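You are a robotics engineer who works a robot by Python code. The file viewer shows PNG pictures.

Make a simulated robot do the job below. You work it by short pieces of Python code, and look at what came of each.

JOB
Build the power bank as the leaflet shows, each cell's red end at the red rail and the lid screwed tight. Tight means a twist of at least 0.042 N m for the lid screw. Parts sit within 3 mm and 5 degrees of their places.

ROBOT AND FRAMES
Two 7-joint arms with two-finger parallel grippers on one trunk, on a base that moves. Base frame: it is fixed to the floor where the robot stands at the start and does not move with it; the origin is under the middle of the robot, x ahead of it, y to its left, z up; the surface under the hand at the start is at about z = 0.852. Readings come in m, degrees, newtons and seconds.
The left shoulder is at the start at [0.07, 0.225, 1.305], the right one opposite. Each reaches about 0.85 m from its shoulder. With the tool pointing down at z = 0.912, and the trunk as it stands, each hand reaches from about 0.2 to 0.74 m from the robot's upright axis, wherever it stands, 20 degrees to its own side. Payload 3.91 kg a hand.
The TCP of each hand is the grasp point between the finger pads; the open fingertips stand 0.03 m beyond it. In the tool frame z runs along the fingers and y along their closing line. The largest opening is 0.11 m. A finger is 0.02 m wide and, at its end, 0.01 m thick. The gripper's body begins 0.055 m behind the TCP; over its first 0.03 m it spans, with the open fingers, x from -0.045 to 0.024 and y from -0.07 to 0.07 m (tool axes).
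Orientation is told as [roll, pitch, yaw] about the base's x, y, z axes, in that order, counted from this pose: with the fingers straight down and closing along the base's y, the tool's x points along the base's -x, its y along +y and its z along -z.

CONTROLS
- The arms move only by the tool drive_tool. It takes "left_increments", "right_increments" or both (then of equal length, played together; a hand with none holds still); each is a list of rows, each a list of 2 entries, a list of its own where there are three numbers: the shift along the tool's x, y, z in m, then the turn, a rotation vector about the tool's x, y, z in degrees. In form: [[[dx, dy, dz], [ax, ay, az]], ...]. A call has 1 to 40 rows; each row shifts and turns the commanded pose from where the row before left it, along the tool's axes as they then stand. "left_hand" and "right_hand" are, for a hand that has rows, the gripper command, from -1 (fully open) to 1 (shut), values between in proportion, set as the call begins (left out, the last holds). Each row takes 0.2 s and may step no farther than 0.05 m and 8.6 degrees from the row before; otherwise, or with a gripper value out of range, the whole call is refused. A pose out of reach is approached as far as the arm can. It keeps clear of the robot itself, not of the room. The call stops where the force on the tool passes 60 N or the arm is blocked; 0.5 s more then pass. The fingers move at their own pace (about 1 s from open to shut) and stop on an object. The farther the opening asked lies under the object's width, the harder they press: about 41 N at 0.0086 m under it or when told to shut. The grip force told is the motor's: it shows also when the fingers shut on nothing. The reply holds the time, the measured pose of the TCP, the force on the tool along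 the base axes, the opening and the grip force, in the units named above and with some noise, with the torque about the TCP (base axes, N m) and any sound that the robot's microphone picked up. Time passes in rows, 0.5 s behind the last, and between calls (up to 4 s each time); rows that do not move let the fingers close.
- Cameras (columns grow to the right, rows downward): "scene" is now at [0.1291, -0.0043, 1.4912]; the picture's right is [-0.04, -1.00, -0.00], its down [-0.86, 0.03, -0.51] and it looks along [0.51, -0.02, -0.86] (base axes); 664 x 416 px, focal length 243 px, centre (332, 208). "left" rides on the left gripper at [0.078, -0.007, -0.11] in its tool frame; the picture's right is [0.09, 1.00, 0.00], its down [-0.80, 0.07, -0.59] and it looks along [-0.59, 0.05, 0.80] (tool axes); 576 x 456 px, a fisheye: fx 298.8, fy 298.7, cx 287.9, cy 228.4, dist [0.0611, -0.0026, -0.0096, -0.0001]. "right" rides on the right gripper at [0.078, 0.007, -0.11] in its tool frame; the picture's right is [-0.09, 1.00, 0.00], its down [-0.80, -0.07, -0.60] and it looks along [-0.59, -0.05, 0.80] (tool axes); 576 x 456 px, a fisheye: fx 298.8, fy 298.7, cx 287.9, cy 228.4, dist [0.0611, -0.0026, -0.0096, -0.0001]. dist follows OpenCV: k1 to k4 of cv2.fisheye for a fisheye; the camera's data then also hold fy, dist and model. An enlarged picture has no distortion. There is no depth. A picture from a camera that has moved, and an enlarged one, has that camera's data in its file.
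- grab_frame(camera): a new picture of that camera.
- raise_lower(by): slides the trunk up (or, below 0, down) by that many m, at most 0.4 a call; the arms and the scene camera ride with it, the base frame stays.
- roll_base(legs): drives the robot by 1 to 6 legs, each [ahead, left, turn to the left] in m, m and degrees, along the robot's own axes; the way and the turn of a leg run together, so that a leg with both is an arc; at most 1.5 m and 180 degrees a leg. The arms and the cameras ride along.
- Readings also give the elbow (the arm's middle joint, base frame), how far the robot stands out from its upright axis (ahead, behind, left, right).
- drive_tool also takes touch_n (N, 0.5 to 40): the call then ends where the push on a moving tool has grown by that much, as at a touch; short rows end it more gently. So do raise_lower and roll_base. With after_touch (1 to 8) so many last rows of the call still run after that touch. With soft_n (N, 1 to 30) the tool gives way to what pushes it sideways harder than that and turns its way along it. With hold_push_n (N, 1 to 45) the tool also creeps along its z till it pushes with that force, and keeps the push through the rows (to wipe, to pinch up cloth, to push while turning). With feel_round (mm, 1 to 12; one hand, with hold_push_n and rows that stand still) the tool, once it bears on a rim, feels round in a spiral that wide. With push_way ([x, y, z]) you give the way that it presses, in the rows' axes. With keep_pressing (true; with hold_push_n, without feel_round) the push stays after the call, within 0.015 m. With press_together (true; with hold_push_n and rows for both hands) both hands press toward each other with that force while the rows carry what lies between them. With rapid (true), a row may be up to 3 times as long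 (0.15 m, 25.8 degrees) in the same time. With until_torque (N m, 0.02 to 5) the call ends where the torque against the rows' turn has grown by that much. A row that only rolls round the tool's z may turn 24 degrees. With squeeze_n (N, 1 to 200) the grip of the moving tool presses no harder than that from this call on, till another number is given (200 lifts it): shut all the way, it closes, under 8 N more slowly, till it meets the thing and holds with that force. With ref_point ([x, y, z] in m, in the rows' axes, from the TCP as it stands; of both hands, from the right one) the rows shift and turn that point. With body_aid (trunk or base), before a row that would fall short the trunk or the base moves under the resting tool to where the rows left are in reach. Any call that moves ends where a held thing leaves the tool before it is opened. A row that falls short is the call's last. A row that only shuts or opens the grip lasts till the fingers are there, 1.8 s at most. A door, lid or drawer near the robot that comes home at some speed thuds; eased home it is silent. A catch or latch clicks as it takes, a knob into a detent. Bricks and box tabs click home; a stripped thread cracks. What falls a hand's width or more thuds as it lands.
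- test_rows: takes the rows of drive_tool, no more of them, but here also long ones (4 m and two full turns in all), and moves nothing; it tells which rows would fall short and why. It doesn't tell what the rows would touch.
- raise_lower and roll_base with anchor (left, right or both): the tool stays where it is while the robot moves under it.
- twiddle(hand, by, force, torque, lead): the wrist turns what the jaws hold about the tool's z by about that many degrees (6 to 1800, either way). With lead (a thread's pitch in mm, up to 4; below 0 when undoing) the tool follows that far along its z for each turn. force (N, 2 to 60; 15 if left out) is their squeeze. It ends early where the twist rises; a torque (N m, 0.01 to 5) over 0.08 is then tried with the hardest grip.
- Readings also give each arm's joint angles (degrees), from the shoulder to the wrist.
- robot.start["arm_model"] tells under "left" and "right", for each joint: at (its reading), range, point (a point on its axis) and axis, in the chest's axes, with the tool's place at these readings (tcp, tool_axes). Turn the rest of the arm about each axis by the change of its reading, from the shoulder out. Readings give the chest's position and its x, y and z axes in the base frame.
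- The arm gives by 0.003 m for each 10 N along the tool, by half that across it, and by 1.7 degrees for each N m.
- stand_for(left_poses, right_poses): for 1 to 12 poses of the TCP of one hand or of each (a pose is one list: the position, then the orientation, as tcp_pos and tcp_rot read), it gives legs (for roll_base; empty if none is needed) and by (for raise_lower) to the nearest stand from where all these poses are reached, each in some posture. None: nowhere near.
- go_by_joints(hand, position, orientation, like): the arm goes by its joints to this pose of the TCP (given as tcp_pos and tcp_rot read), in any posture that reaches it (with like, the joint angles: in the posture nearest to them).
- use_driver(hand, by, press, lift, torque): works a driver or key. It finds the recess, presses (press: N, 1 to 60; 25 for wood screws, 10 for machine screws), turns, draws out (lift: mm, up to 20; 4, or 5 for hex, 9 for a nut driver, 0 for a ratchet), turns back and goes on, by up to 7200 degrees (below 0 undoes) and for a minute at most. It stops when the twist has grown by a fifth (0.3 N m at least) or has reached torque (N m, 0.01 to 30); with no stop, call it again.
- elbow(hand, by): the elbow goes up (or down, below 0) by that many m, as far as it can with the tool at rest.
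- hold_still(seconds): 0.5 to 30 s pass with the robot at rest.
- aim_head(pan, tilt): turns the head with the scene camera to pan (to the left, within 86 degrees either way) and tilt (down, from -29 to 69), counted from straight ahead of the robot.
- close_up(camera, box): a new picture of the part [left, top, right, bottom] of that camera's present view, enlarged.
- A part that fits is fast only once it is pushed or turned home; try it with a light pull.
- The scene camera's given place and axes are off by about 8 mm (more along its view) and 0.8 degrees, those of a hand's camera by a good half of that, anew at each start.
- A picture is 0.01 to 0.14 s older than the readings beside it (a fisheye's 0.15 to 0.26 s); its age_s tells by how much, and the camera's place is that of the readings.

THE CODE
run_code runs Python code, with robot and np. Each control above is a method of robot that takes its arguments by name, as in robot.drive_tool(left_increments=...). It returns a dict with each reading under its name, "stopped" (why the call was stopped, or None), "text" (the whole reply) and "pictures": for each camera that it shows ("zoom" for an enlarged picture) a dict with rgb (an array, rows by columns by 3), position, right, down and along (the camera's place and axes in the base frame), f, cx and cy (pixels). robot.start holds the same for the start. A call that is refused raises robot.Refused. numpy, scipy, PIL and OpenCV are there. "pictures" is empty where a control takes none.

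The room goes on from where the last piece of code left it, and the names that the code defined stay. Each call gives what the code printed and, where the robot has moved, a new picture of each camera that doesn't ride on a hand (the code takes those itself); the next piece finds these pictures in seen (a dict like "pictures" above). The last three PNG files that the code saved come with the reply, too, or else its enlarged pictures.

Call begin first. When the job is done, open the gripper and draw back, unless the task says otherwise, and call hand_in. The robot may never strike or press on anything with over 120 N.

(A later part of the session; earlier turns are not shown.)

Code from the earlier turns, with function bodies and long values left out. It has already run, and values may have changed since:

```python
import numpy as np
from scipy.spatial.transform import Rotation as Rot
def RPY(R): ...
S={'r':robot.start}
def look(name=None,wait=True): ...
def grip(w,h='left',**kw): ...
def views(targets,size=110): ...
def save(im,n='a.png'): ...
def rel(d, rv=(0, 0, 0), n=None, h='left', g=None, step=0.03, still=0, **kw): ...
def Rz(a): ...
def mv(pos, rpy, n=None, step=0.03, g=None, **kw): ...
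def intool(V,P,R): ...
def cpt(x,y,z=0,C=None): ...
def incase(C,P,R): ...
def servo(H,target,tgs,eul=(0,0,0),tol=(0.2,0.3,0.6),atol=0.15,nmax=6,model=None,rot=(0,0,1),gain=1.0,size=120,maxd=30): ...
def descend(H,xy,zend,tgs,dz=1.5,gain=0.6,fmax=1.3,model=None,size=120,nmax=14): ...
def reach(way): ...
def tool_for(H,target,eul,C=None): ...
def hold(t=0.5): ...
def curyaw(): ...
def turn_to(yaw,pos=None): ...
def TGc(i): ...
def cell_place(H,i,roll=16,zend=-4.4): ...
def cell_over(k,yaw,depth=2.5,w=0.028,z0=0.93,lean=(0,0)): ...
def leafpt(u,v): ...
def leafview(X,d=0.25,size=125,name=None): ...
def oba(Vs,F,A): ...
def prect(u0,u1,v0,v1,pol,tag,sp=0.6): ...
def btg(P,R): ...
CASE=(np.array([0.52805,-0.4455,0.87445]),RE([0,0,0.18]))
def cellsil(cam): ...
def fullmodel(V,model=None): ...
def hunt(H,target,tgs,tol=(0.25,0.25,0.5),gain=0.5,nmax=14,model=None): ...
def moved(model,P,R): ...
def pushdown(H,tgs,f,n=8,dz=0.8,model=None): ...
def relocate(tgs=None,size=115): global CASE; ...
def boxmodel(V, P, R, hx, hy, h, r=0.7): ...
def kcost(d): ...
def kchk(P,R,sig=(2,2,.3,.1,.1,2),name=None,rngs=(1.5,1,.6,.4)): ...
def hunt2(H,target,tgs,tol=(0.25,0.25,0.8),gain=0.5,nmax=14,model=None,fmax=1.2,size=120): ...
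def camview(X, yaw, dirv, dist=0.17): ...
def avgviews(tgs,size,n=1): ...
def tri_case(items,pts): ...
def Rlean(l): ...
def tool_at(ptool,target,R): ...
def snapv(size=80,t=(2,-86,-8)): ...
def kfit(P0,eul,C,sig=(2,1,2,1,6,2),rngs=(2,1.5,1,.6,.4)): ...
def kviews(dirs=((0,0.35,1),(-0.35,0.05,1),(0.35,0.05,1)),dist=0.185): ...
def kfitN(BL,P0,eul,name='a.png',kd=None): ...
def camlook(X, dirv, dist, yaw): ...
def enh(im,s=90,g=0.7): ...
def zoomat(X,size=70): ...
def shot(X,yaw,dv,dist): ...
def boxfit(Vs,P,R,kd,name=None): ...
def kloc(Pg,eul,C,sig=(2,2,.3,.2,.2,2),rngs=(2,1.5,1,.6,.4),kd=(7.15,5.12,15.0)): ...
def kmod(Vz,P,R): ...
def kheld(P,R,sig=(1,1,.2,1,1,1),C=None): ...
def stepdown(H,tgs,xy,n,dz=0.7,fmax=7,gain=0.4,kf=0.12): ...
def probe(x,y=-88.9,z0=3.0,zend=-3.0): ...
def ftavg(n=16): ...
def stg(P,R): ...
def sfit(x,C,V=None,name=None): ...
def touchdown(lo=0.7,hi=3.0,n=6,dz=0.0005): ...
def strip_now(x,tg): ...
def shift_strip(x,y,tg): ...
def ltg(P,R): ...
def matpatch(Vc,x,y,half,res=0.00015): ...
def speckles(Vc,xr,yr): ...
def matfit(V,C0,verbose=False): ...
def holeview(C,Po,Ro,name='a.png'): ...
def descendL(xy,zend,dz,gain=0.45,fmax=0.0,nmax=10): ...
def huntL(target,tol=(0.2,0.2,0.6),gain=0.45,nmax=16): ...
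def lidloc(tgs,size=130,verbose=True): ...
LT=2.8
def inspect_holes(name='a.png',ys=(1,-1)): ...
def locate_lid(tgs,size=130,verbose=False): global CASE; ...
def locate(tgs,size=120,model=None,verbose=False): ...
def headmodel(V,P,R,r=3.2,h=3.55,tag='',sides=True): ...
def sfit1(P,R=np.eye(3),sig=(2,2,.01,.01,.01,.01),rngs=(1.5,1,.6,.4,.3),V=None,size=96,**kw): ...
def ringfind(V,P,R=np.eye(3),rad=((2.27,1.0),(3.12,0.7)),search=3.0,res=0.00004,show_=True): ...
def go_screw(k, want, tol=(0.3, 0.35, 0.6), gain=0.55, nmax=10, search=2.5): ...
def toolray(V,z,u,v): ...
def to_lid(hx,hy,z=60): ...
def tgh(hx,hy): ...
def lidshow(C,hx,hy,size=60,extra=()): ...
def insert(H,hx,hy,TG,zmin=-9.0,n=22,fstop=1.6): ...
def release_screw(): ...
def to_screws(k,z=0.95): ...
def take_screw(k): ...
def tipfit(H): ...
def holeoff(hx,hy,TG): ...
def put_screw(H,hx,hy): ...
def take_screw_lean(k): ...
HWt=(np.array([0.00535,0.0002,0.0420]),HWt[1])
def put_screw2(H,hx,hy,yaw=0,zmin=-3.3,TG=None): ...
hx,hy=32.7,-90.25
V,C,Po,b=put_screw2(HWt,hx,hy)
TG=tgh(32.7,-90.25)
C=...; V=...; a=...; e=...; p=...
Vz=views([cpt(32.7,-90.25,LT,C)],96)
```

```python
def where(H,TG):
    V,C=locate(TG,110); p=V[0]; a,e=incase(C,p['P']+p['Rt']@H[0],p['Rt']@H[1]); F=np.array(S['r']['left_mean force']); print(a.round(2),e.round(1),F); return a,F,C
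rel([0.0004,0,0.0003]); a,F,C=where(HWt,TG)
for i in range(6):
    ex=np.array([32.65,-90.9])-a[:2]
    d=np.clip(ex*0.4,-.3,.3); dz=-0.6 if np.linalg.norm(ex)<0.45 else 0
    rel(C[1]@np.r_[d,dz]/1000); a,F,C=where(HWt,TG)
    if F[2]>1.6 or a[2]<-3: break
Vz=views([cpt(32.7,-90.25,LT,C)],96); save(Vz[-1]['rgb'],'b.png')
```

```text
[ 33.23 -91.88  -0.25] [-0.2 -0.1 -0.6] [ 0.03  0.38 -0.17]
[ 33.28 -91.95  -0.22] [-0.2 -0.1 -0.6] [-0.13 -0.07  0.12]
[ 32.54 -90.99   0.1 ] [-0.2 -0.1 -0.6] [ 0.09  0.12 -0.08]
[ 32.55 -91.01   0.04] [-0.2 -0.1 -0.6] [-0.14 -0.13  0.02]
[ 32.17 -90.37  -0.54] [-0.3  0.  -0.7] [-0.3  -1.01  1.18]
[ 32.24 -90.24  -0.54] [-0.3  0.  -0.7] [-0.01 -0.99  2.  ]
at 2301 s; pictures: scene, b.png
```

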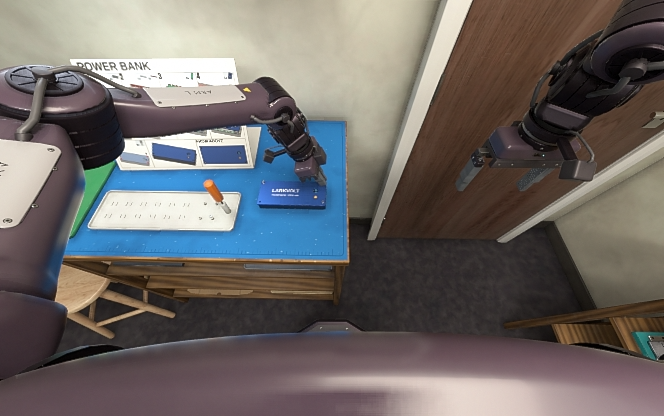

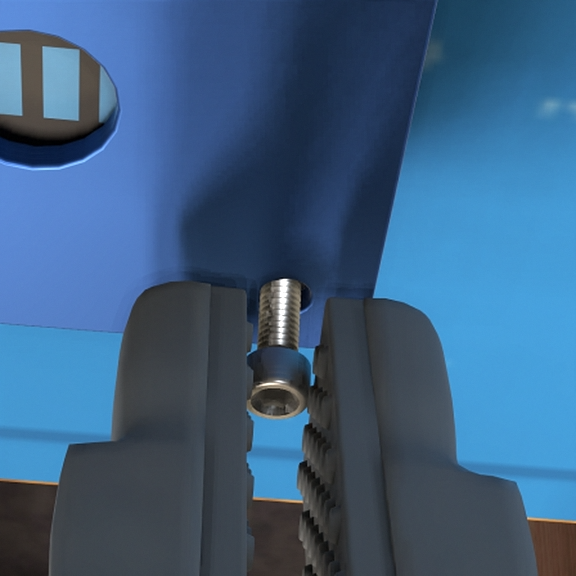

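```python
rel([0.0002,-0.0005,0.0006]); a,F,C=where(HWt,TG)
for i in range(12):
    ex=np.array([32.7,-91.35])-a[:2]
    d=np.clip(ex*0.4,-.3,.3); dz=-0.6 if np.linalg.norm(ex)<0.5 or a[2]<-1.2 else 0
    if F[2]>1.6: dz=0.7
    rel(C[1]@np.r_[d,dz]/1000); a,F,C=where(HWt,TG)
    if a[2]<-2.7: break
Vz=views([cpt(32.7,-90.25,LT,C)],96); save(Vz[-1]['rgb'],'b.png')
```

```text
[ 32.67 -90.82  -0.25] [-0.2 -0.1 -0.6] [ 0.07  0.16 -0.25]
[ 33.22 -91.68   0.2 ] [-0.2 -0.1 -0.7] [-0.26  0.31  0.1 ]
[ 32.5  -90.64   0.51] [-0.2 -0.1 -0.6] [-0.18 -0.13  0.35]
[ 32.82 -91.67   0.71] [-0.1 -0.2 -0.7] [ 0.25  0.12 -0.27]
[ 32.28 -91.46  -0.11] [-0.2 -0.1 -0.6] [ 0.09  0.13 -0.24]
[ 32.63 -91.54  -0.9 ] [-0.2 -0.1 -0.7] [0.49 0.28 0.05]
[ 31.99 -91.51  -1.78] [-0.2 -0.1 -0.7] [0.33 0.07 0.34]
[ 32.21 -91.43  -2.67] [-0.2 -0.  -0.7] [-0.02  0.01 -0.18]
[ 32.44 -91.43  -3.54] [-0.2 -0.  -0.7] [ 0.01 -0.19  0.27]
at 2310 s; pictures: scene, b.png
```

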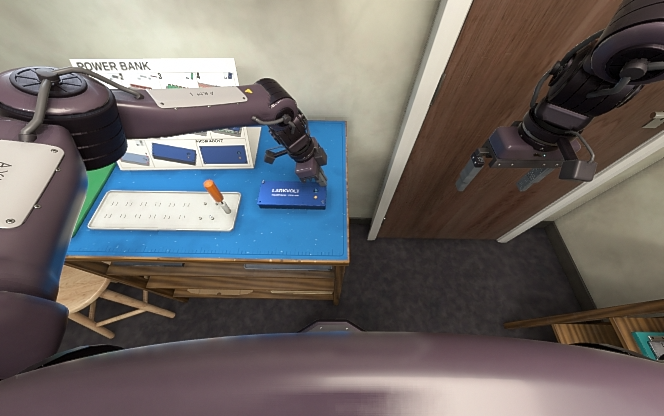

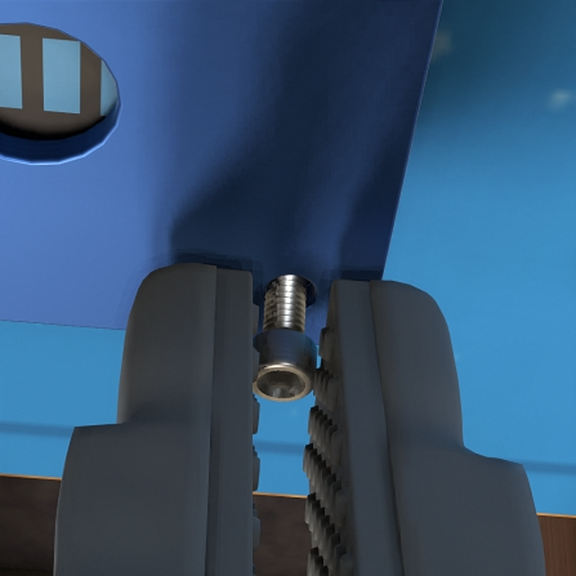

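```python
release_screw(); hold(0.5)
V,C=locate(TG,110)
Vz=views([cpt(32.7,-90.25,8,C),cpt(-32.7,-90.25,8,C)],96); save(Vz[1]['rgb'],'a.png'); save(Vz[2]['rgb'],'b.png')
for hx in (32.7,-32.7):
    Vq=views([cpt(hx,-90.25,10.3,C)],96); P,im,q=ringfind(Vq,cpt(hx,-90.25,10.3,C),C[1],search=2.0); print(incase(C,P,C[1])[0],q)
```

```text
[ 32.42 -90.69  10.3 ] 1.2803477048873901
[-33.06 -90.65  10.3 ] 1.5244781970977783
at 2316 s; pictures: scene, a.png, b.png
```

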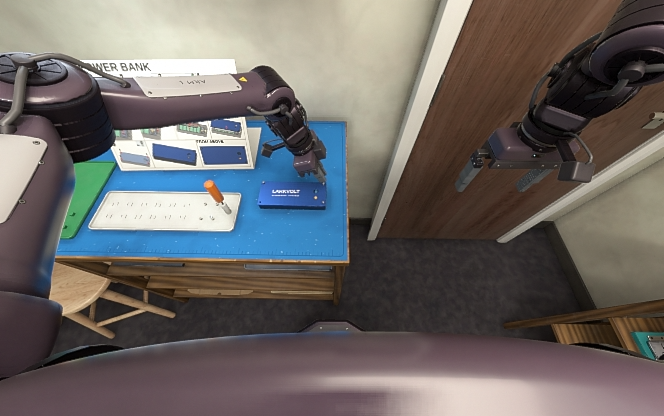

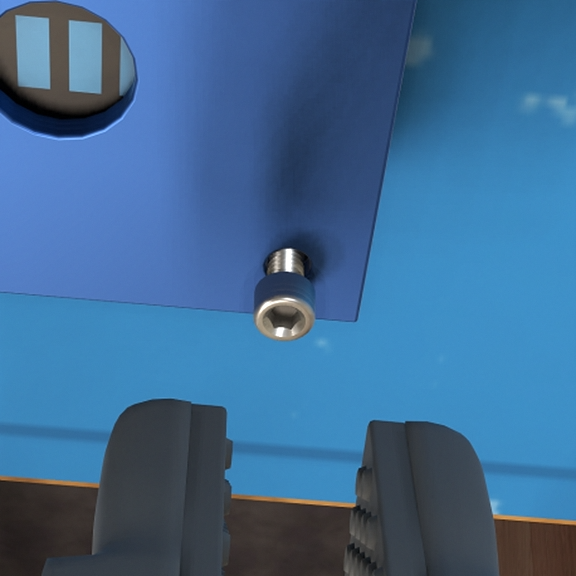

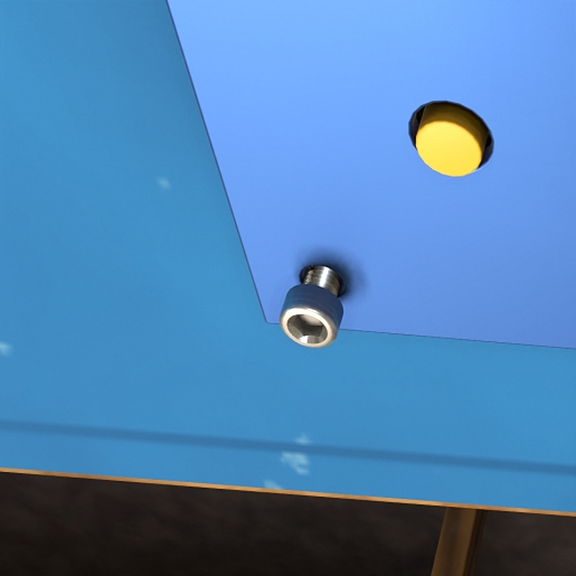

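```python
rel([0,0,0.03]); to_screws('NR',0.97); H4=take_screw_lean('NR'); H4t,im=tipfit(H4); save(im,'a.png'); print(H4[0]*1000,H4t[0]*1000)
p=look(); V=views([p['P']+p['Rt']@H4[0]],96); save(V[1]['rgb'],'b.png')
```

```text
0 head in tool [ 1.93  1.82 42.93] q 2.3 [0.19, 0.06, -0.43] [ -0.2 -20.2 -89.7]
1 head in tool [ 0.87 -0.13 33.67] q 2.2 [0.14, 0.11, 0.31] [ -0.2 -20.2 -89.7]
2 head in tool [ 0.73 -0.13 35.22] q 2.15 [-0.14, -0.23, 0.16] [ -0.3 -20.2 -89.6]
0 head in tool [ 0.63 -0.06 35.26] q 1.65 [0.09, -0.48, 0.12] [ -0.3 -20.2 -89.6]
1 head in tool [-0.5  -0.93 27.83] q 1.7 [0.2, 0.06, -0.3] [ -0.2 -20.2 -89.7]
2 head in tool [-0.64 -0.97 26.23] q 1.63 [-0.24, 0.23, 0.25] [ -0.2 -20.2 -89.7]
3 head in tool [ 0.04 -0.04 27.57] q 1.7 [0.03, 0.21, -0.16] [ -0.2 -20.1 -89.6]
4 head in tool [ 1.01 -0.12 26.2 ] q 1.72 [0.57, 0.29, 0.28] [ -0.3 -20.2 -89.7]
5 head in tool [ 0.72  0.74 26.41] q 1.69 [-0.07, -0.11, -0.17] [ -0.2 -20.2 -89.7]
6 head in tool [ 0.3   0.71 26.72] q 1.67 [-0.01, -0.06, 0.41] [ -0.2 -20.2 -89.7]
7 head in tool [ 0.42  0.52 26.25] q 1.62 [-0.25, 0.41, -0.52] [ -0.2 -20.2 -89.7]
8 head in tool [-2.07  0.67 28.84] q 1.75 [0.29, 0.2, -0.07] [ -0.2 -20.2 -89.7]
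9 head in tool [-0.08  0.52 25.8 ] q 1.68 [0.01, 0.17, 0.29] [ -0.2 -20.2 -89.7]
10 head in tool [ 0.15  0.36 26.65] q 1.69 [0.02, -0.32, -0.08] [ -0.2 -20.2 -89.7]
0.0054 [0.15, -0.15, 1.41]
in tool [ 0.1046 -0.1032 26.9316]
{'s-1': (0.06, 7), 's1': (-0.07, 7), 'tip': (0.01, 16)}
tip [ 4.61  0.33 42.32]
[ 5.6219 -0.0497 41.9501] [ 4.6137  0.3283 42.3177]
at 2349 s; pictures: scene, c.png, a.png, b.png
```

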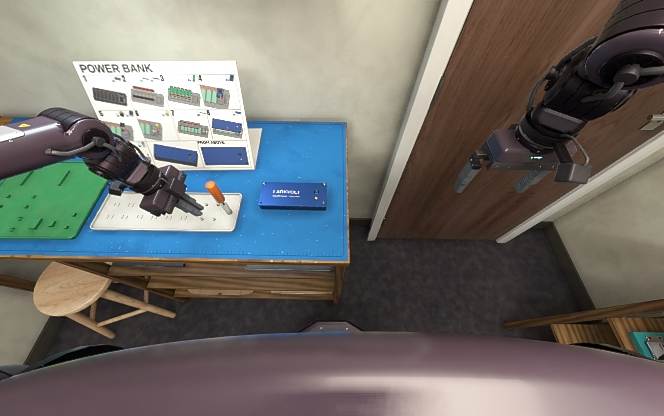

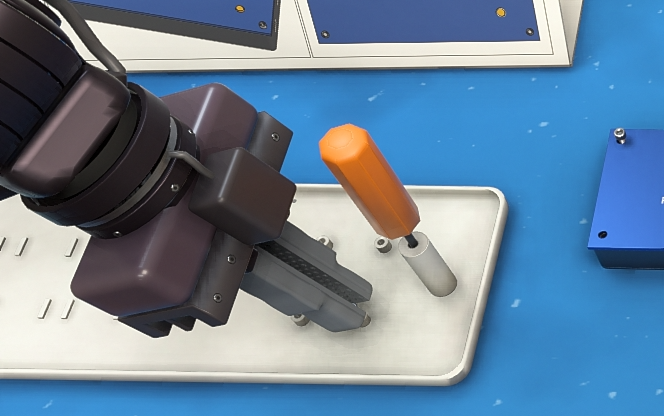

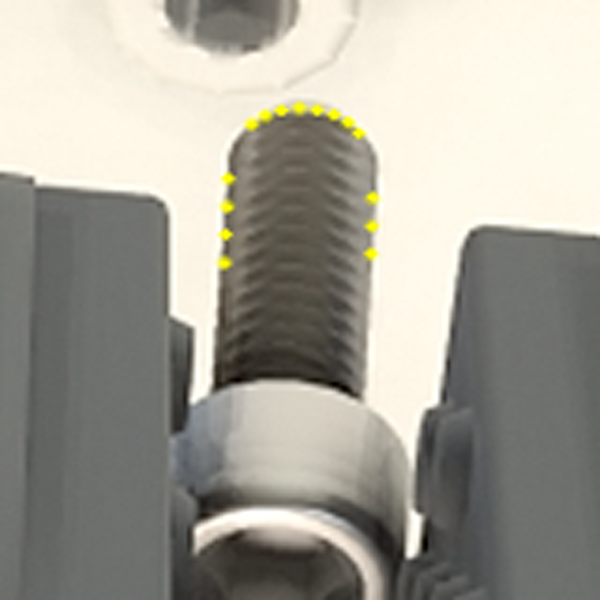

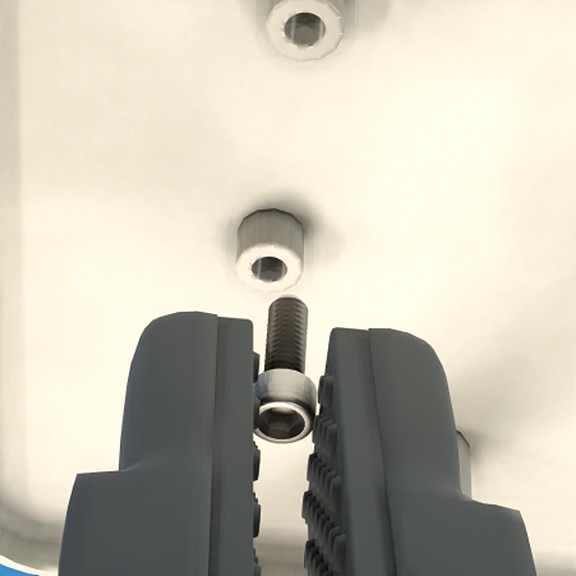

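```python
H4u=(np.array([5.5,0.15,42.0])/1000,H4[1])
P,R=tool_for(H4u,(-32.7,90.25,26),(0,0,-90)); print(P,RPY(R))
print(robot.stand_for(left_poses=[list(P)+list(RPY(R)), list(P-[0,0,0.03])+list(RPY(R))]))
```

```text
[ 0.5042 -0.3574  0.942 ] [  -0.2108  -20.1192 -179.6024]
{'stopped': None, 'text': 'legs: []\nby: -0.1', 'legs': [], 'by': -0.1, 'pictures': {}}
at 2349 s; pictures: scene
```

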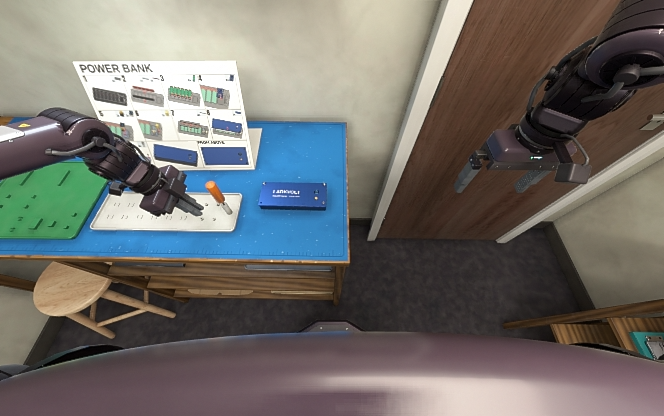

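```python
p=look(wait=False)
way=[([p['P'][0],p['P'][1]+0.02,1.10],p['Rt']),([P[0]+0.03,-0.40,1.10],Rz(-45)@p['Rt']),([P[0]+0.02,-0.40,1.08],R),([P[0]+0.02,-0.38,0.97],R),(P,R),(P-[0,0,0.031],R)]
print(reach(way))
# alternative: camera toward -y (hand yaw -270) or between
for yw in (-60,-75,-110,-135,-180):
    P2,R2=tool_for(H4u,(-32.7,90.25,26),(0,0,yw))
    way=[([p['P'][0],p['P'][1]+0.02,1.10],p['Rt']),([P2[0]+0.03,-0.40,1.10],Rz(yw/2)@p['Rt']),([P2[0]+0.02,-0.40,1.08],R2),([P2[0]+0.02,-0.38,0.97],R2),(P2,R2),(P2-[0,0,0.031],R2)]
    print(yw,reach(way))
```

```text
every row is in reach
-60 every row is in reach
-75 every row is in reach
-110 every row is in reach
-135 every row is in reach
-180 every row is in reach
at 2349 s; pictures: scene
```

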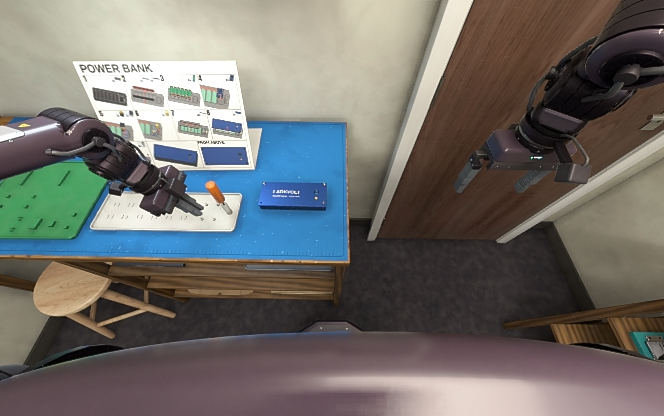

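```python
yaw=-110; eul=(0,0,yaw); hx,hy=-32.7,90.25; TG=tgh(hx,hy)
p=look(wait=False); mv([p['P'][0],p['P'][1]+0.02,1.10],p['Rt'],step=0.025)
P,R=tool_for(H4u,(hx,hy,26),eul); mv([P[0]+0.03,-0.40,1.10],Rz(yaw/2)@p['Rt'],step=0.03)
mv([P[0]+0.02,-0.40,1.08],R); mv([P[0]+0.02,-0.38,0.97],R,step=0.02); hold(0.5)
mv(P,R,step=0.01); hold(0.7)
V,C=locate(TG,110); p=V[0]; print(incase(C,p['P']+p['Rt']@H4u[0],p['Rt']@H4u[1]),(C[0]-CASE[0])*1000)
save(V[0]['rgb'],'a.png'); save(V[1]['rgb'],'b.png')
```

```text
(array([-32.2 ,  90.47,  26.26]), array([  -0.15,   -0.15, -109.99])) [ 0.7434 -0.3431 -0.0752]
at 2362 s; pictures: scene, a.png, b.png
```

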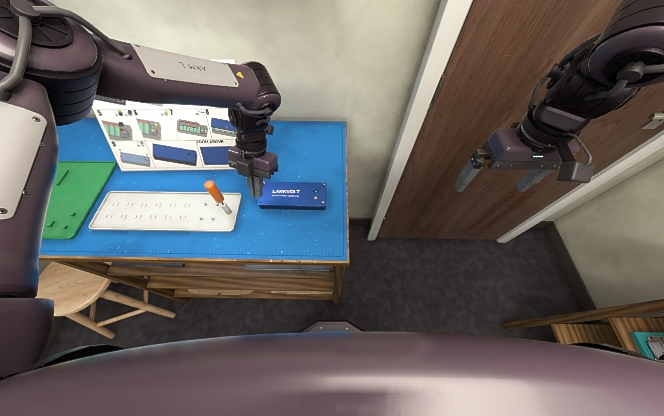

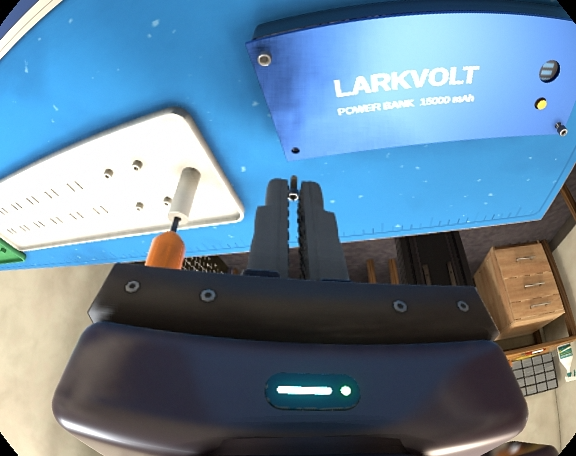

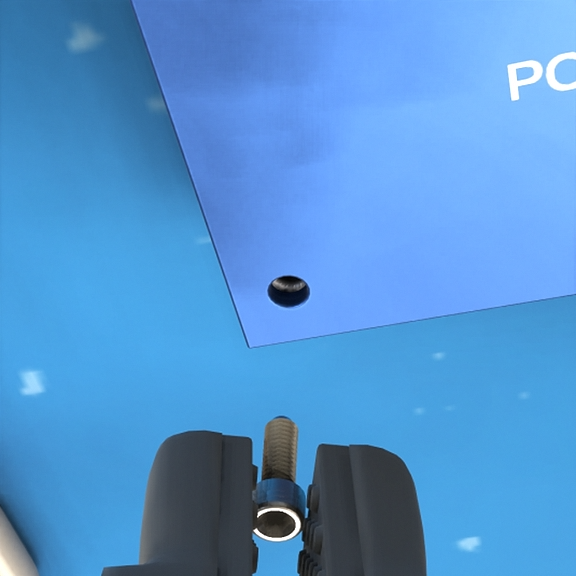

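```python
servo(H4u,(hx,hy,LT+11),TG,eul=eul,rot=(1,1,0),gain=0.8,atol=0.6,nmax=2,tol=(0.8,0.8,2),size=110,maxd=40)
a,im=holeoff(hx,hy,TG); a0=np.array([hx,hy])+np.clip(a[:2]-[hx,hy],-0.4,0.4); save(im,'a.png')
descend(H4u,a0,LT+1.6,TG,dz=2.5,gain=0.5,fmax=1.1,nmax=8,size=110)
V,C,Po,Ro=insert(H4u,a0[0],a0[1],TG,zmin=-3.0,n=18)
Vz=views([cpt(hx,hy,LT,C)],96); save(Vz[-1]['rgb'],'b.png')
```

```text
0 obj [-32.23  90.49  26.2 ] [  -0.15   -0.15 -110.01] case dev [ 0.5 -0.2 -0.1] F [-0.32, -0.26, -0.17]
1 obj [-33.07  92.88  17.82] [  -0.18   -0.17 -109.99] case dev [-0.4 -0.6 -0.3] F [0.03, -0.02, -0.18]
2 obj [-32.58  90.    14.17] [  -0.19   -0.14 -109.98] case dev [ 0.4  0.  -0.2] F [-0.14, 0.13, -0.18]
hole at [-32.94  90.33   2.8 ] 1.89
0 obj [-32.55  90.03  14.12] [  -0.19   -0.16 -109.98] case dev [ 0.1  0.  -0.2] F [0.36, -0.27, -0.11]
1 obj [-32.95  90.36  11.02] [  -0.2    -0.18 -110.  ] case dev [-0.2 -0.5 -0. ] F [0.11, -0.03, 0.35]
2 obj [-32.61  89.63   8.38] [  -0.14   -0.18 -109.97] case dev [ 0.1 -0.4  0.2] F [-0.26, 0.06, 0.22]
3 obj [-33.19  89.78   5.78] [  -0.16   -0.2  -109.94] case dev [-0.1  0.3  0.2] F [-0.23, -0.24, -0.07]
4 obj [-32.66  90.     5.14] [  -0.15   -0.18 -109.95] case dev [-0.3  0.4  0.2] F [-0.51, -0.03, 0.24]
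5 obj [-33.4   90.08   4.47] [  -0.21   -0.17 -109.89] case dev [-0.7 -0.2 -0.1] F [0.0, 0.18, -0.19]
0 [-0.49 -0.21  4.42] [-0.27  0.11 -0.24]
1 [0.01 0.   3.72] [-0.17  0.31 -0.11]
2 [0.08 0.45 2.76] [ 0.62  0.03 -0.35]
3 [-0.42  0.53  1.9 ] [ 0.85 -0.19  0.25]
4 [-0.42  0.51  1.9 ] [ 0.63 -0.76  0.09]
5 [0.08 0.4  0.69] [ 0.04 -0.41  3.92]
at 2377 s; pictures: scene, a.png, b.png
```

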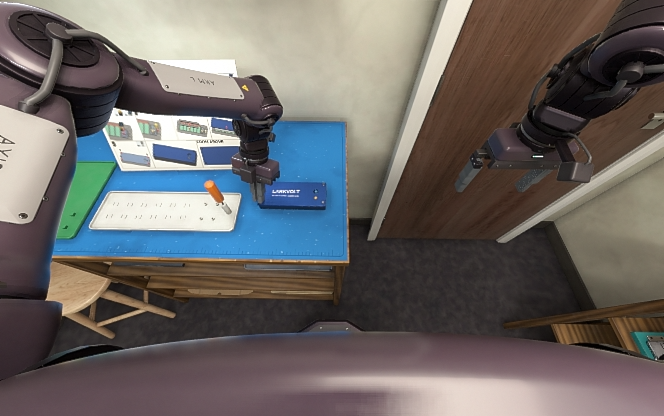

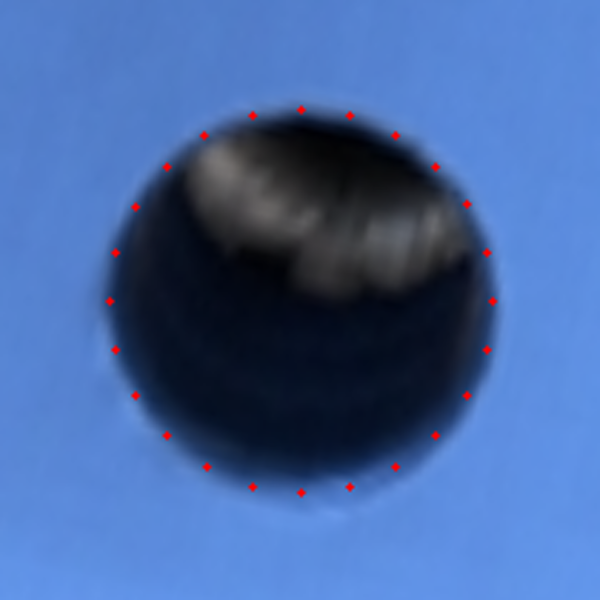

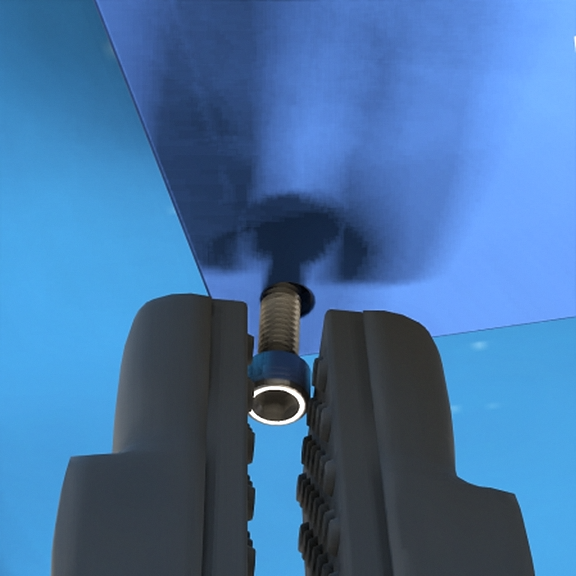

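```python
def seek(H,tg,TG,n=14,zmin=-2.7):
    a,F,C=where(H,TG)
    for i in range(n):
        ex=np.array(tg)-a[:2]
        d=np.clip(ex*0.4,-.3,.3); dz=-0.6 if np.linalg.norm(ex)<0.5 or a[2]<-1.2 else 0
        if F[2]>1.6: dz=0.9
        rel(C[1]@np.r_[d,dz]/1000); a,F,C=where(H,TG)
        if a[2]<zmin: break
    return a,F,C
rel([0.0002,-0.0003,0.0012])
a,F,C=seek(H4u,a0+[0.35,-0.3],TG)
Vz=views([cpt(hx,hy,LT,C)],96); save(Vz[-1]['rgb'],'b.png')
```

```text
[-32.18  89.96   0.64] [  -0.2   -0.2 -109.9] [0.31 0.41 2.25]
[-32.11  90.1    1.51] [  -0.2   -0.2 -110. ] [ 0.42  0.34 -0.08]
[-32.57  89.27   1.11] [  -0.2   -0.1 -110. ] [-0.21  0.25  0.41]
[-32.21  89.98   1.14] [  -0.2   -0.2 -110. ] [-0.05 -0.86  1.57]
[-32.48  90.12   1.1 ] [  -0.2   -0.2 -110. ] [0.49 0.2  2.11]
[-32.19  90.43   1.34] [  -0.2   -0.2 -110. ] [-0.14 -0.14 -0.14]
[-32.45  89.72   1.06] [  -0.2   -0.2 -109.9] [ 0.07 -0.01  0.37]
[-32.58  89.46   1.06] [  -0.2   -0.2 -110. ] [0.24 0.28 1.06]
[-32.23  90.45   1.36] [  -0.2   -0.3 -109.9] [-0.55 -0.12 -0.26]
[-32.2   90.52   1.42] [  -0.2   -0.3 -109.9] [ 0.16 -0.6  -0.21]
[-32.23  90.5    1.41] [  -0.2   -0.3 -109.9] [-0.14 -0.48  0.1 ]
[-32.23  90.51   1.41] [  -0.2   -0.3 -109.9] [-0.04  0.06 -0.19]
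[-32.93  89.37   1.53] [  -0.2   -0.3 -109.9] [ 0.17 -0.17  0.1 ]
[-32.48  89.62   1.04] [  -0.2   -0.3 -109.9] [0.15 0.29 0.45]
[-32.9   90.46   1.01] [  -0.2   -0.3 -109.9] [ 0.04 -0.62  1.7 ]
at 2392 s; pictures: scene, b.png
```

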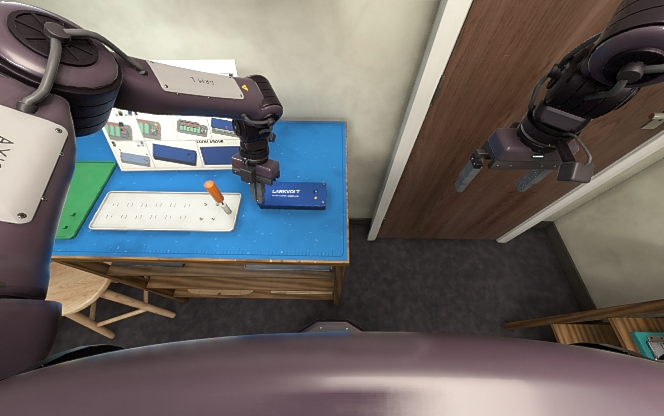

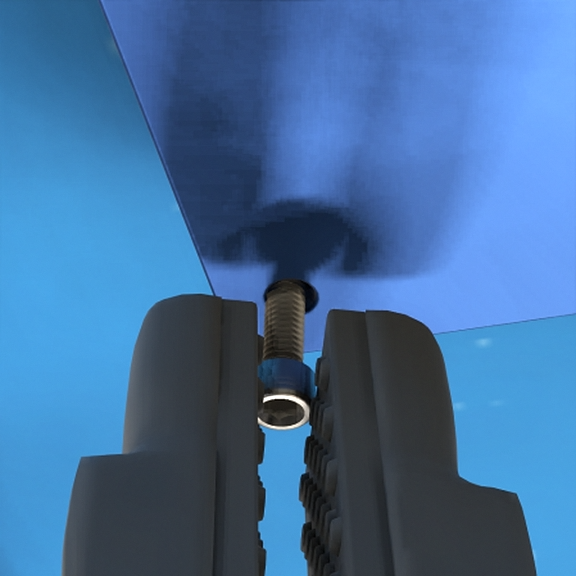

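```python
rel([0,0,0.006],n=6); a,F,C=where(H4u,TG)
Ht,im=tipfit(H4u); save(im,'a.png')
p=look(); Ph=p['P']+p['Rt']@H4u[0]+p['Rt']@H4u[1]@np.array([0,0,0.016])
Va=views([Ph],96); Pa,ima,q=ringfind(Va,Ph,search=1.2); print('head in tool',intool(Va,Pa,np.eye(3))[0]*1000,q); save(ima,'c.png')
Vz=views([cpt(hx,hy,LT+4,C)],72); save(Vz[-1]['rgb'],'b.png')
```

```text
[-33.71  90.39   5.84] [  -0.2   -0.3 -109.9] [ 0.04  0.31 -0.03]
{'s-1': (0.03, 7), 's1': (-0.06, 7), 'tip': (-0.01, 16)}
tip [ 5.45 -0.14 42.02]
head in tool [-0.402  -0.0948 27.1235] 1.2308257818222046
at 2396 s; pictures: scene, a.png, c.png, b.png
```

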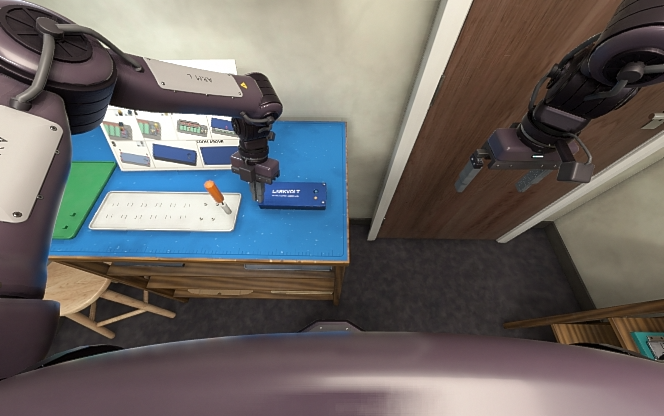

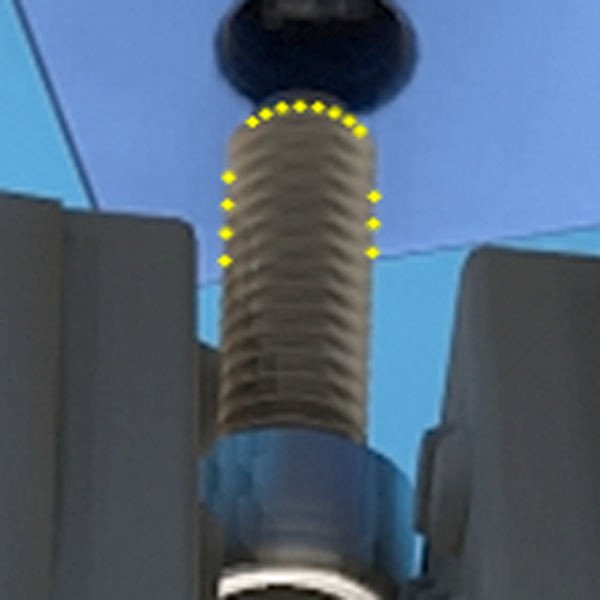

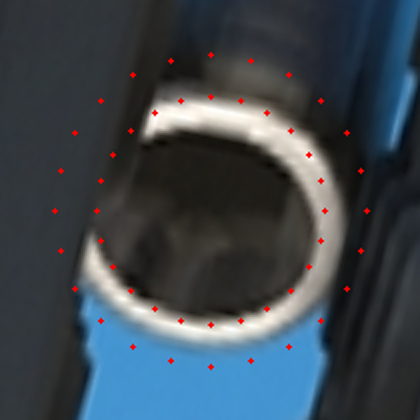

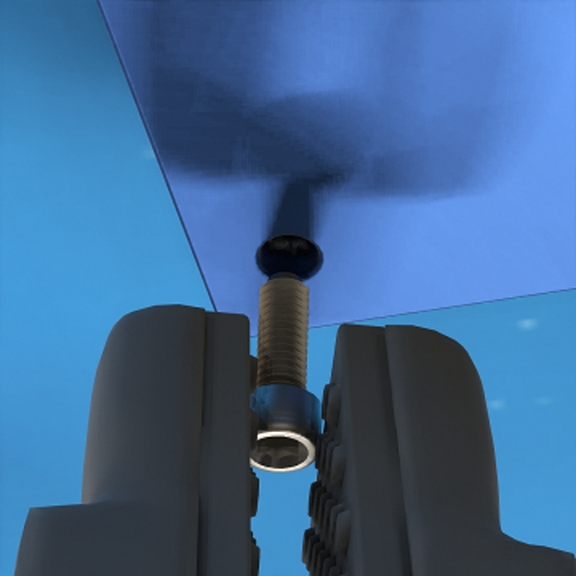

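```python
print(H4u[1].round(3))
Ry=Rot.from_rotvec(np.radians([0,4.5,0])).as_matrix()
H4v=(np.array([5.45,-0.14,42.02])/1000,Ry@H4u[1]); print(H4v[1].round(3))
servo(H4v,(a0[0]+0.45,a0[1]-0.16,LT+4),TG,eul=eul,rot=(1,1,0),gain=0.7,atol=0.6,nmax=3,tol=(0.6,0.6,1.5),size=110)
descend(H4v,a0+[0.45,-0.16],LT+0.8,TG,dz=1.2,gain=0.5,fmax=1.1,nmax=6,size=110)
Vz=views([cpt(hx,hy,LT+2,C)],72); save(Vz[-1]['rgb'],'b.png')
```

```text
[[-0.002  0.939 -0.345]
 [ 1.     0.001 -0.003]
 [-0.003 -0.345 -0.939]]
[[-0.002  0.909 -0.417]
 [ 1.     0.001 -0.003]
 [-0.003 -0.417 -0.909]]
0 obj [-33.64  90.62   5.8 ] [   4.3    -0.3  -109.93] case dev [-0.3 -0.   0.1] F [0.1, 0.08, 0.27]
1 obj [-32.56  90.09   6.65] [   0.4    -0.21 -109.8 ] case dev [ 0.7 -0.2 -0.1] F [0.22, -0.11, 0.35]
0 obj [-32.66  89.84   6.38] [   0.42   -0.22 -109.83] case dev [0.3 0.2 0.2] F [-0.1, -0.19, 0.22]
1 obj [-32.51  89.8    6.37] [   0.43   -0.21 -109.82] case dev [0.1 0.1 0.1] F [0.14, 0.2, 0.0]
2 obj [-32.74  89.79   4.73] [   0.44   -0.19 -109.83] case dev [-0.3  0.2  0. ] F [0.15, 0.04, -0.2]
3 obj [-32.59  89.89   3.76] [   0.45   -0.19 -109.86] case dev [-0.7  0.2 -0.4] F [0.2, -0.08, -0.03]
at 2402 s; pictures: scene, b.png
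```

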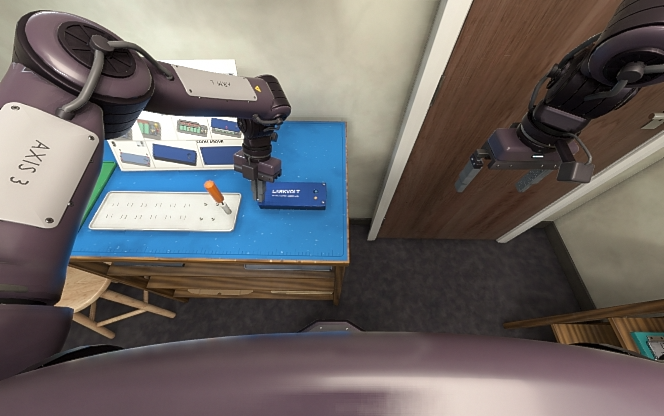

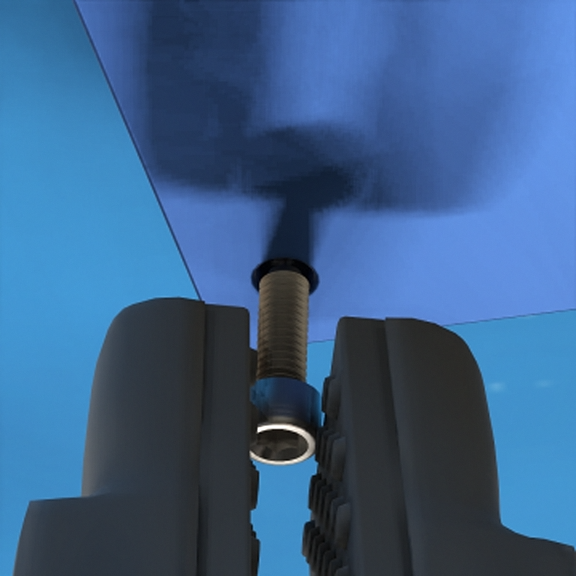

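```python
ev=np.array([0.94,-0.342])
def trydown(H,tg,TG,n=9,zmin=-1.5,zup=1.7):
    a,F,C=where(H,TG)
    for i in range(n):
        ex=np.array(tg)-a[:2]
        d=np.clip(ex*0.4,-.3,.3); dz=-0.5 if np.linalg.norm(ex)<0.45 or a[2]<-0.5 or a[2]>zup+0.6 else 0
        rel(C[1]@np.r_[d,dz]/1000); a,F,C=where(H,TG)
        if a[2]<zmin or F[2]>1.3: break
    return a,F,C
a,F,C=trydown(H4v,a0+0.6*ev,TG,n=12)
Vz=views([cpt(hx,hy,LT+2,C)],72); save(Vz[-1]['rgb'],'b.png')
```

```text
[-32.52  89.89   3.83] [   0.4   -0.2 -109.8] [0.02 0.08 0.04]
[-32.88  89.88   3.13] [   0.5   -0.2 -109.8] [ 0.16  0.19 -0.04]
[-32.27  90.91   2.48] [   0.5   -0.2 -109.8] [ 0.1  -0.36 -0.01]
[-32.21  90.86   2.53] [   0.5   -0.2 -109.8] [-0.01 -0.27 -0.17]
[-32.51  89.8    1.91] [   0.4   -0.2 -109.8] [-0.03  0.    0.05]
[-32.19  89.61   0.41] [   0.5   -0.2 -109.8] [-0.18  0.14  0.06]
[-32.01  90.75   0.86] [   0.4   -0.1 -109.8] [-0.23  0.03  0.89]
[-32.28  90.61   0.79] [   0.4   -0.2 -109.8] [ 0.25 -0.11  1.83]
at 2409 s; pictures: scene, b.png
```

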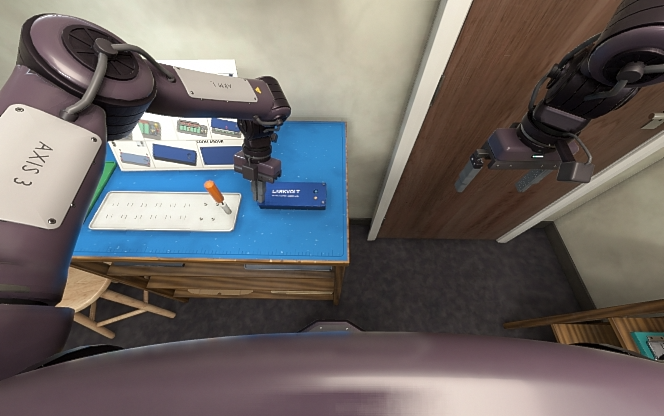

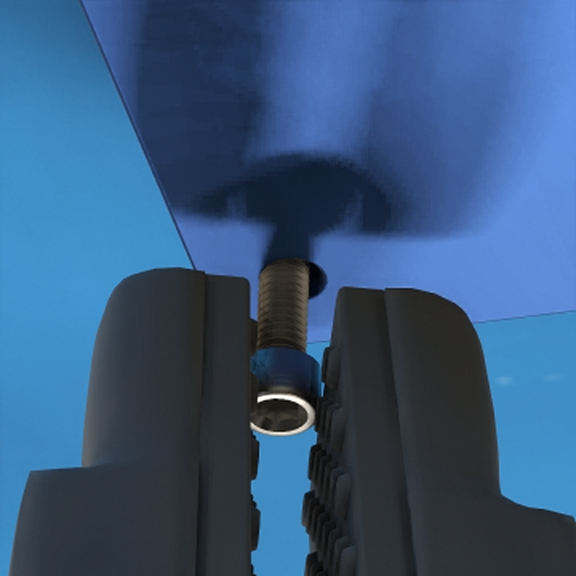

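```python
tg=np.array([-32.25,89.75])
rel([0,-0.0003,0.0004]); a,F,C=where(H4v,TG)
for i in range(14):
    ex=tg-a[:2]
    if F[2]>1.3: d=np.r_[np.clip(ex*0.3,-.3,.3),0.6]
    elif np.linalg.norm(ex)<0.45: d=np.r_[0,0,-1.4]
    elif a[2]<-0.3: d=np.r_[np.clip(ex*0.2,-.2,.2),-0.9]
    else: d=np.r_[np.clip(ex*0.35,-.3,.3),0]
    rel(C[1]@d/1000); a,F,C=where(H4v,TG)
    if a[2]<-3.2: break
Vz=views([cpt(hx,hy,LT+2,C)],72); save(Vz[-1]['rgb'],'b.png')
```

```text
[-32.35  90.63   0.81] [   0.4   -0.2 -109.8] [0.07 0.09 1.8 ]
[-32.65  90.64   1.12] [   0.5   -0.2 -109.8] [ 0.18 -0.3  -0.19]
[-32.29  90.05   2.07] [   0.4   -0.2 -109.8] [0.14 0.59 0.03]
[-32.58  89.96   0.3 ] [   0.5   -0.2 -109.8] [-0.16  0.05  0.38]
[-32.76  89.95  -0.76] [   0.4   -0.2 -109.8] [ 0.86 -0.23  0.31]
[-32.15  89.94  -1.5 ] [   0.5   -0.2 -109.8] [ 0.11 -0.34  0.34]
[-31.84  89.76  -3.15] [   0.4   -0.2 -109.7] [-0.09 -0.28  0.01]
[-32.09  89.72  -3.73] [   0.4   -0.2 -109.7] [ 0.19 -0.09  0.36]
at 2418 s; pictures: scene, b.png
```

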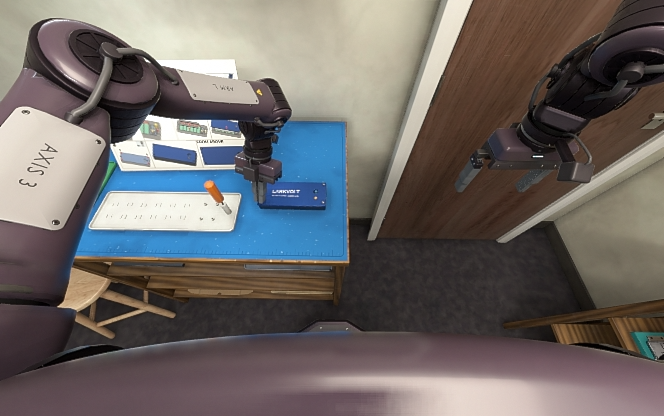

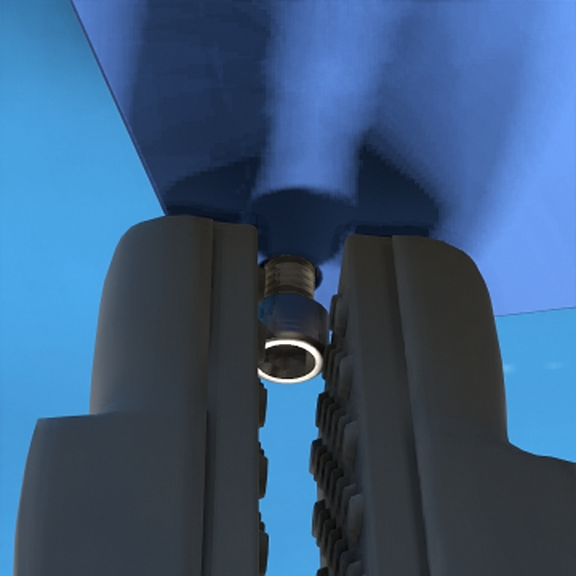

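```python
grip(0.012); hold(0.5); rel([0.003,-0.002,0.025],n=4); hold(0.5)
V,C=locate(TG,110); print((C[0]-CASE[0])*1000)
Vz=views([cpt(hx,hy,8,C),cpt(-hx,hy,8,C)],72); save(Vz[1]['rgb'],'a.png'); save(Vz[2]['rgb'],'b.png'); save(Vz[0]['rgb'],'c.png')
```

```text
[ 0.5097 -0.3457  0.1891]
at 2422 s; pictures: scene, a.png, b.png, c.png
```

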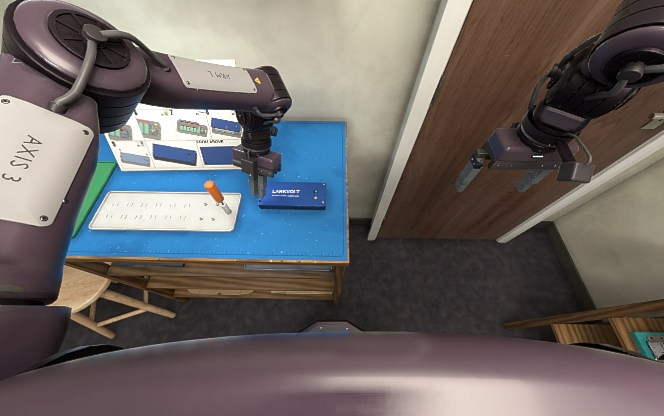

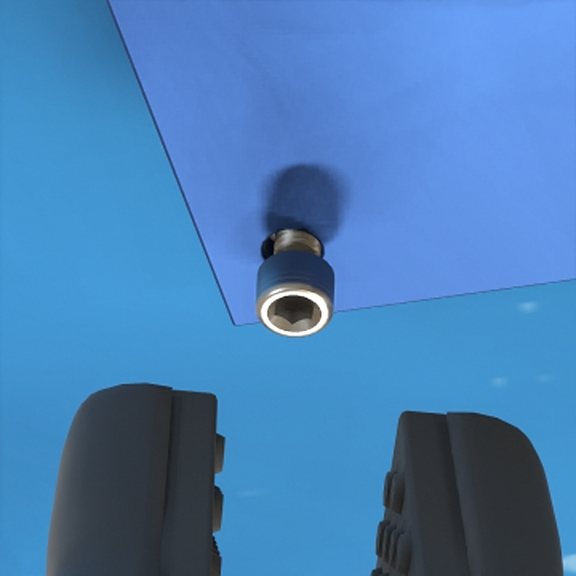

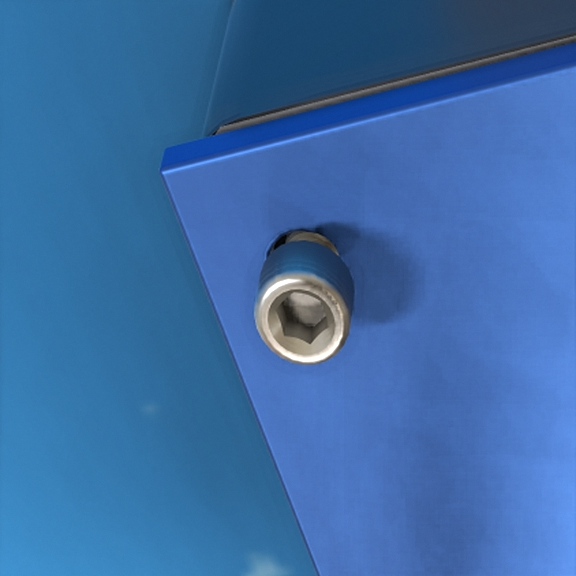

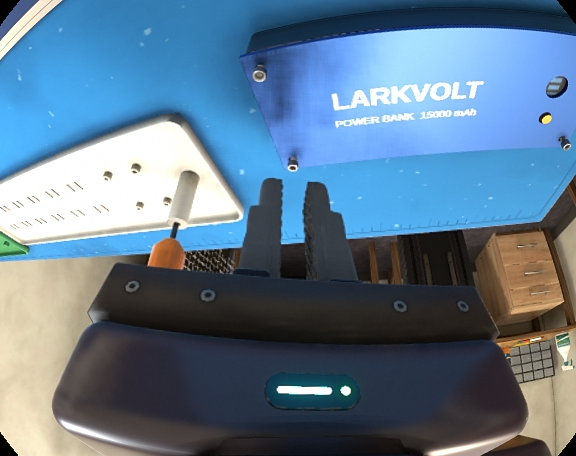

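```python
p=look(wait=False); mv([p['P'][0]+0.01,-0.39,1.0],p['Rt'],step=0.02); mv([0.51,-0.40,1.09],[0,0,-190],step=0.02)
mv([0.49,-0.36,1.09],[0,0,-150]); mv([0.477,-0.30,1.09],[0,0,-112.5]); grip(0.05); mv([0.477,-0.265,1.06],[0,0,-112.5],step=0.02); hold(0.7)
print(S['r']['left_joint angles'])
V=views([np.array([0.477,-0.265,0.992]),np.array([0.477,-0.265,0.91])],150)
save(V[0]['rgb'],'a.png'); save(V[1]['rgb'],'b.png'); save(V[2]['rgb'],'c.png')
```

```text
[121.2, 52.5, -127.8, 101.9, -74.3, 15.1, 22.0]
at 2432 s; pictures: scene, a.png, b.png, c.png
```

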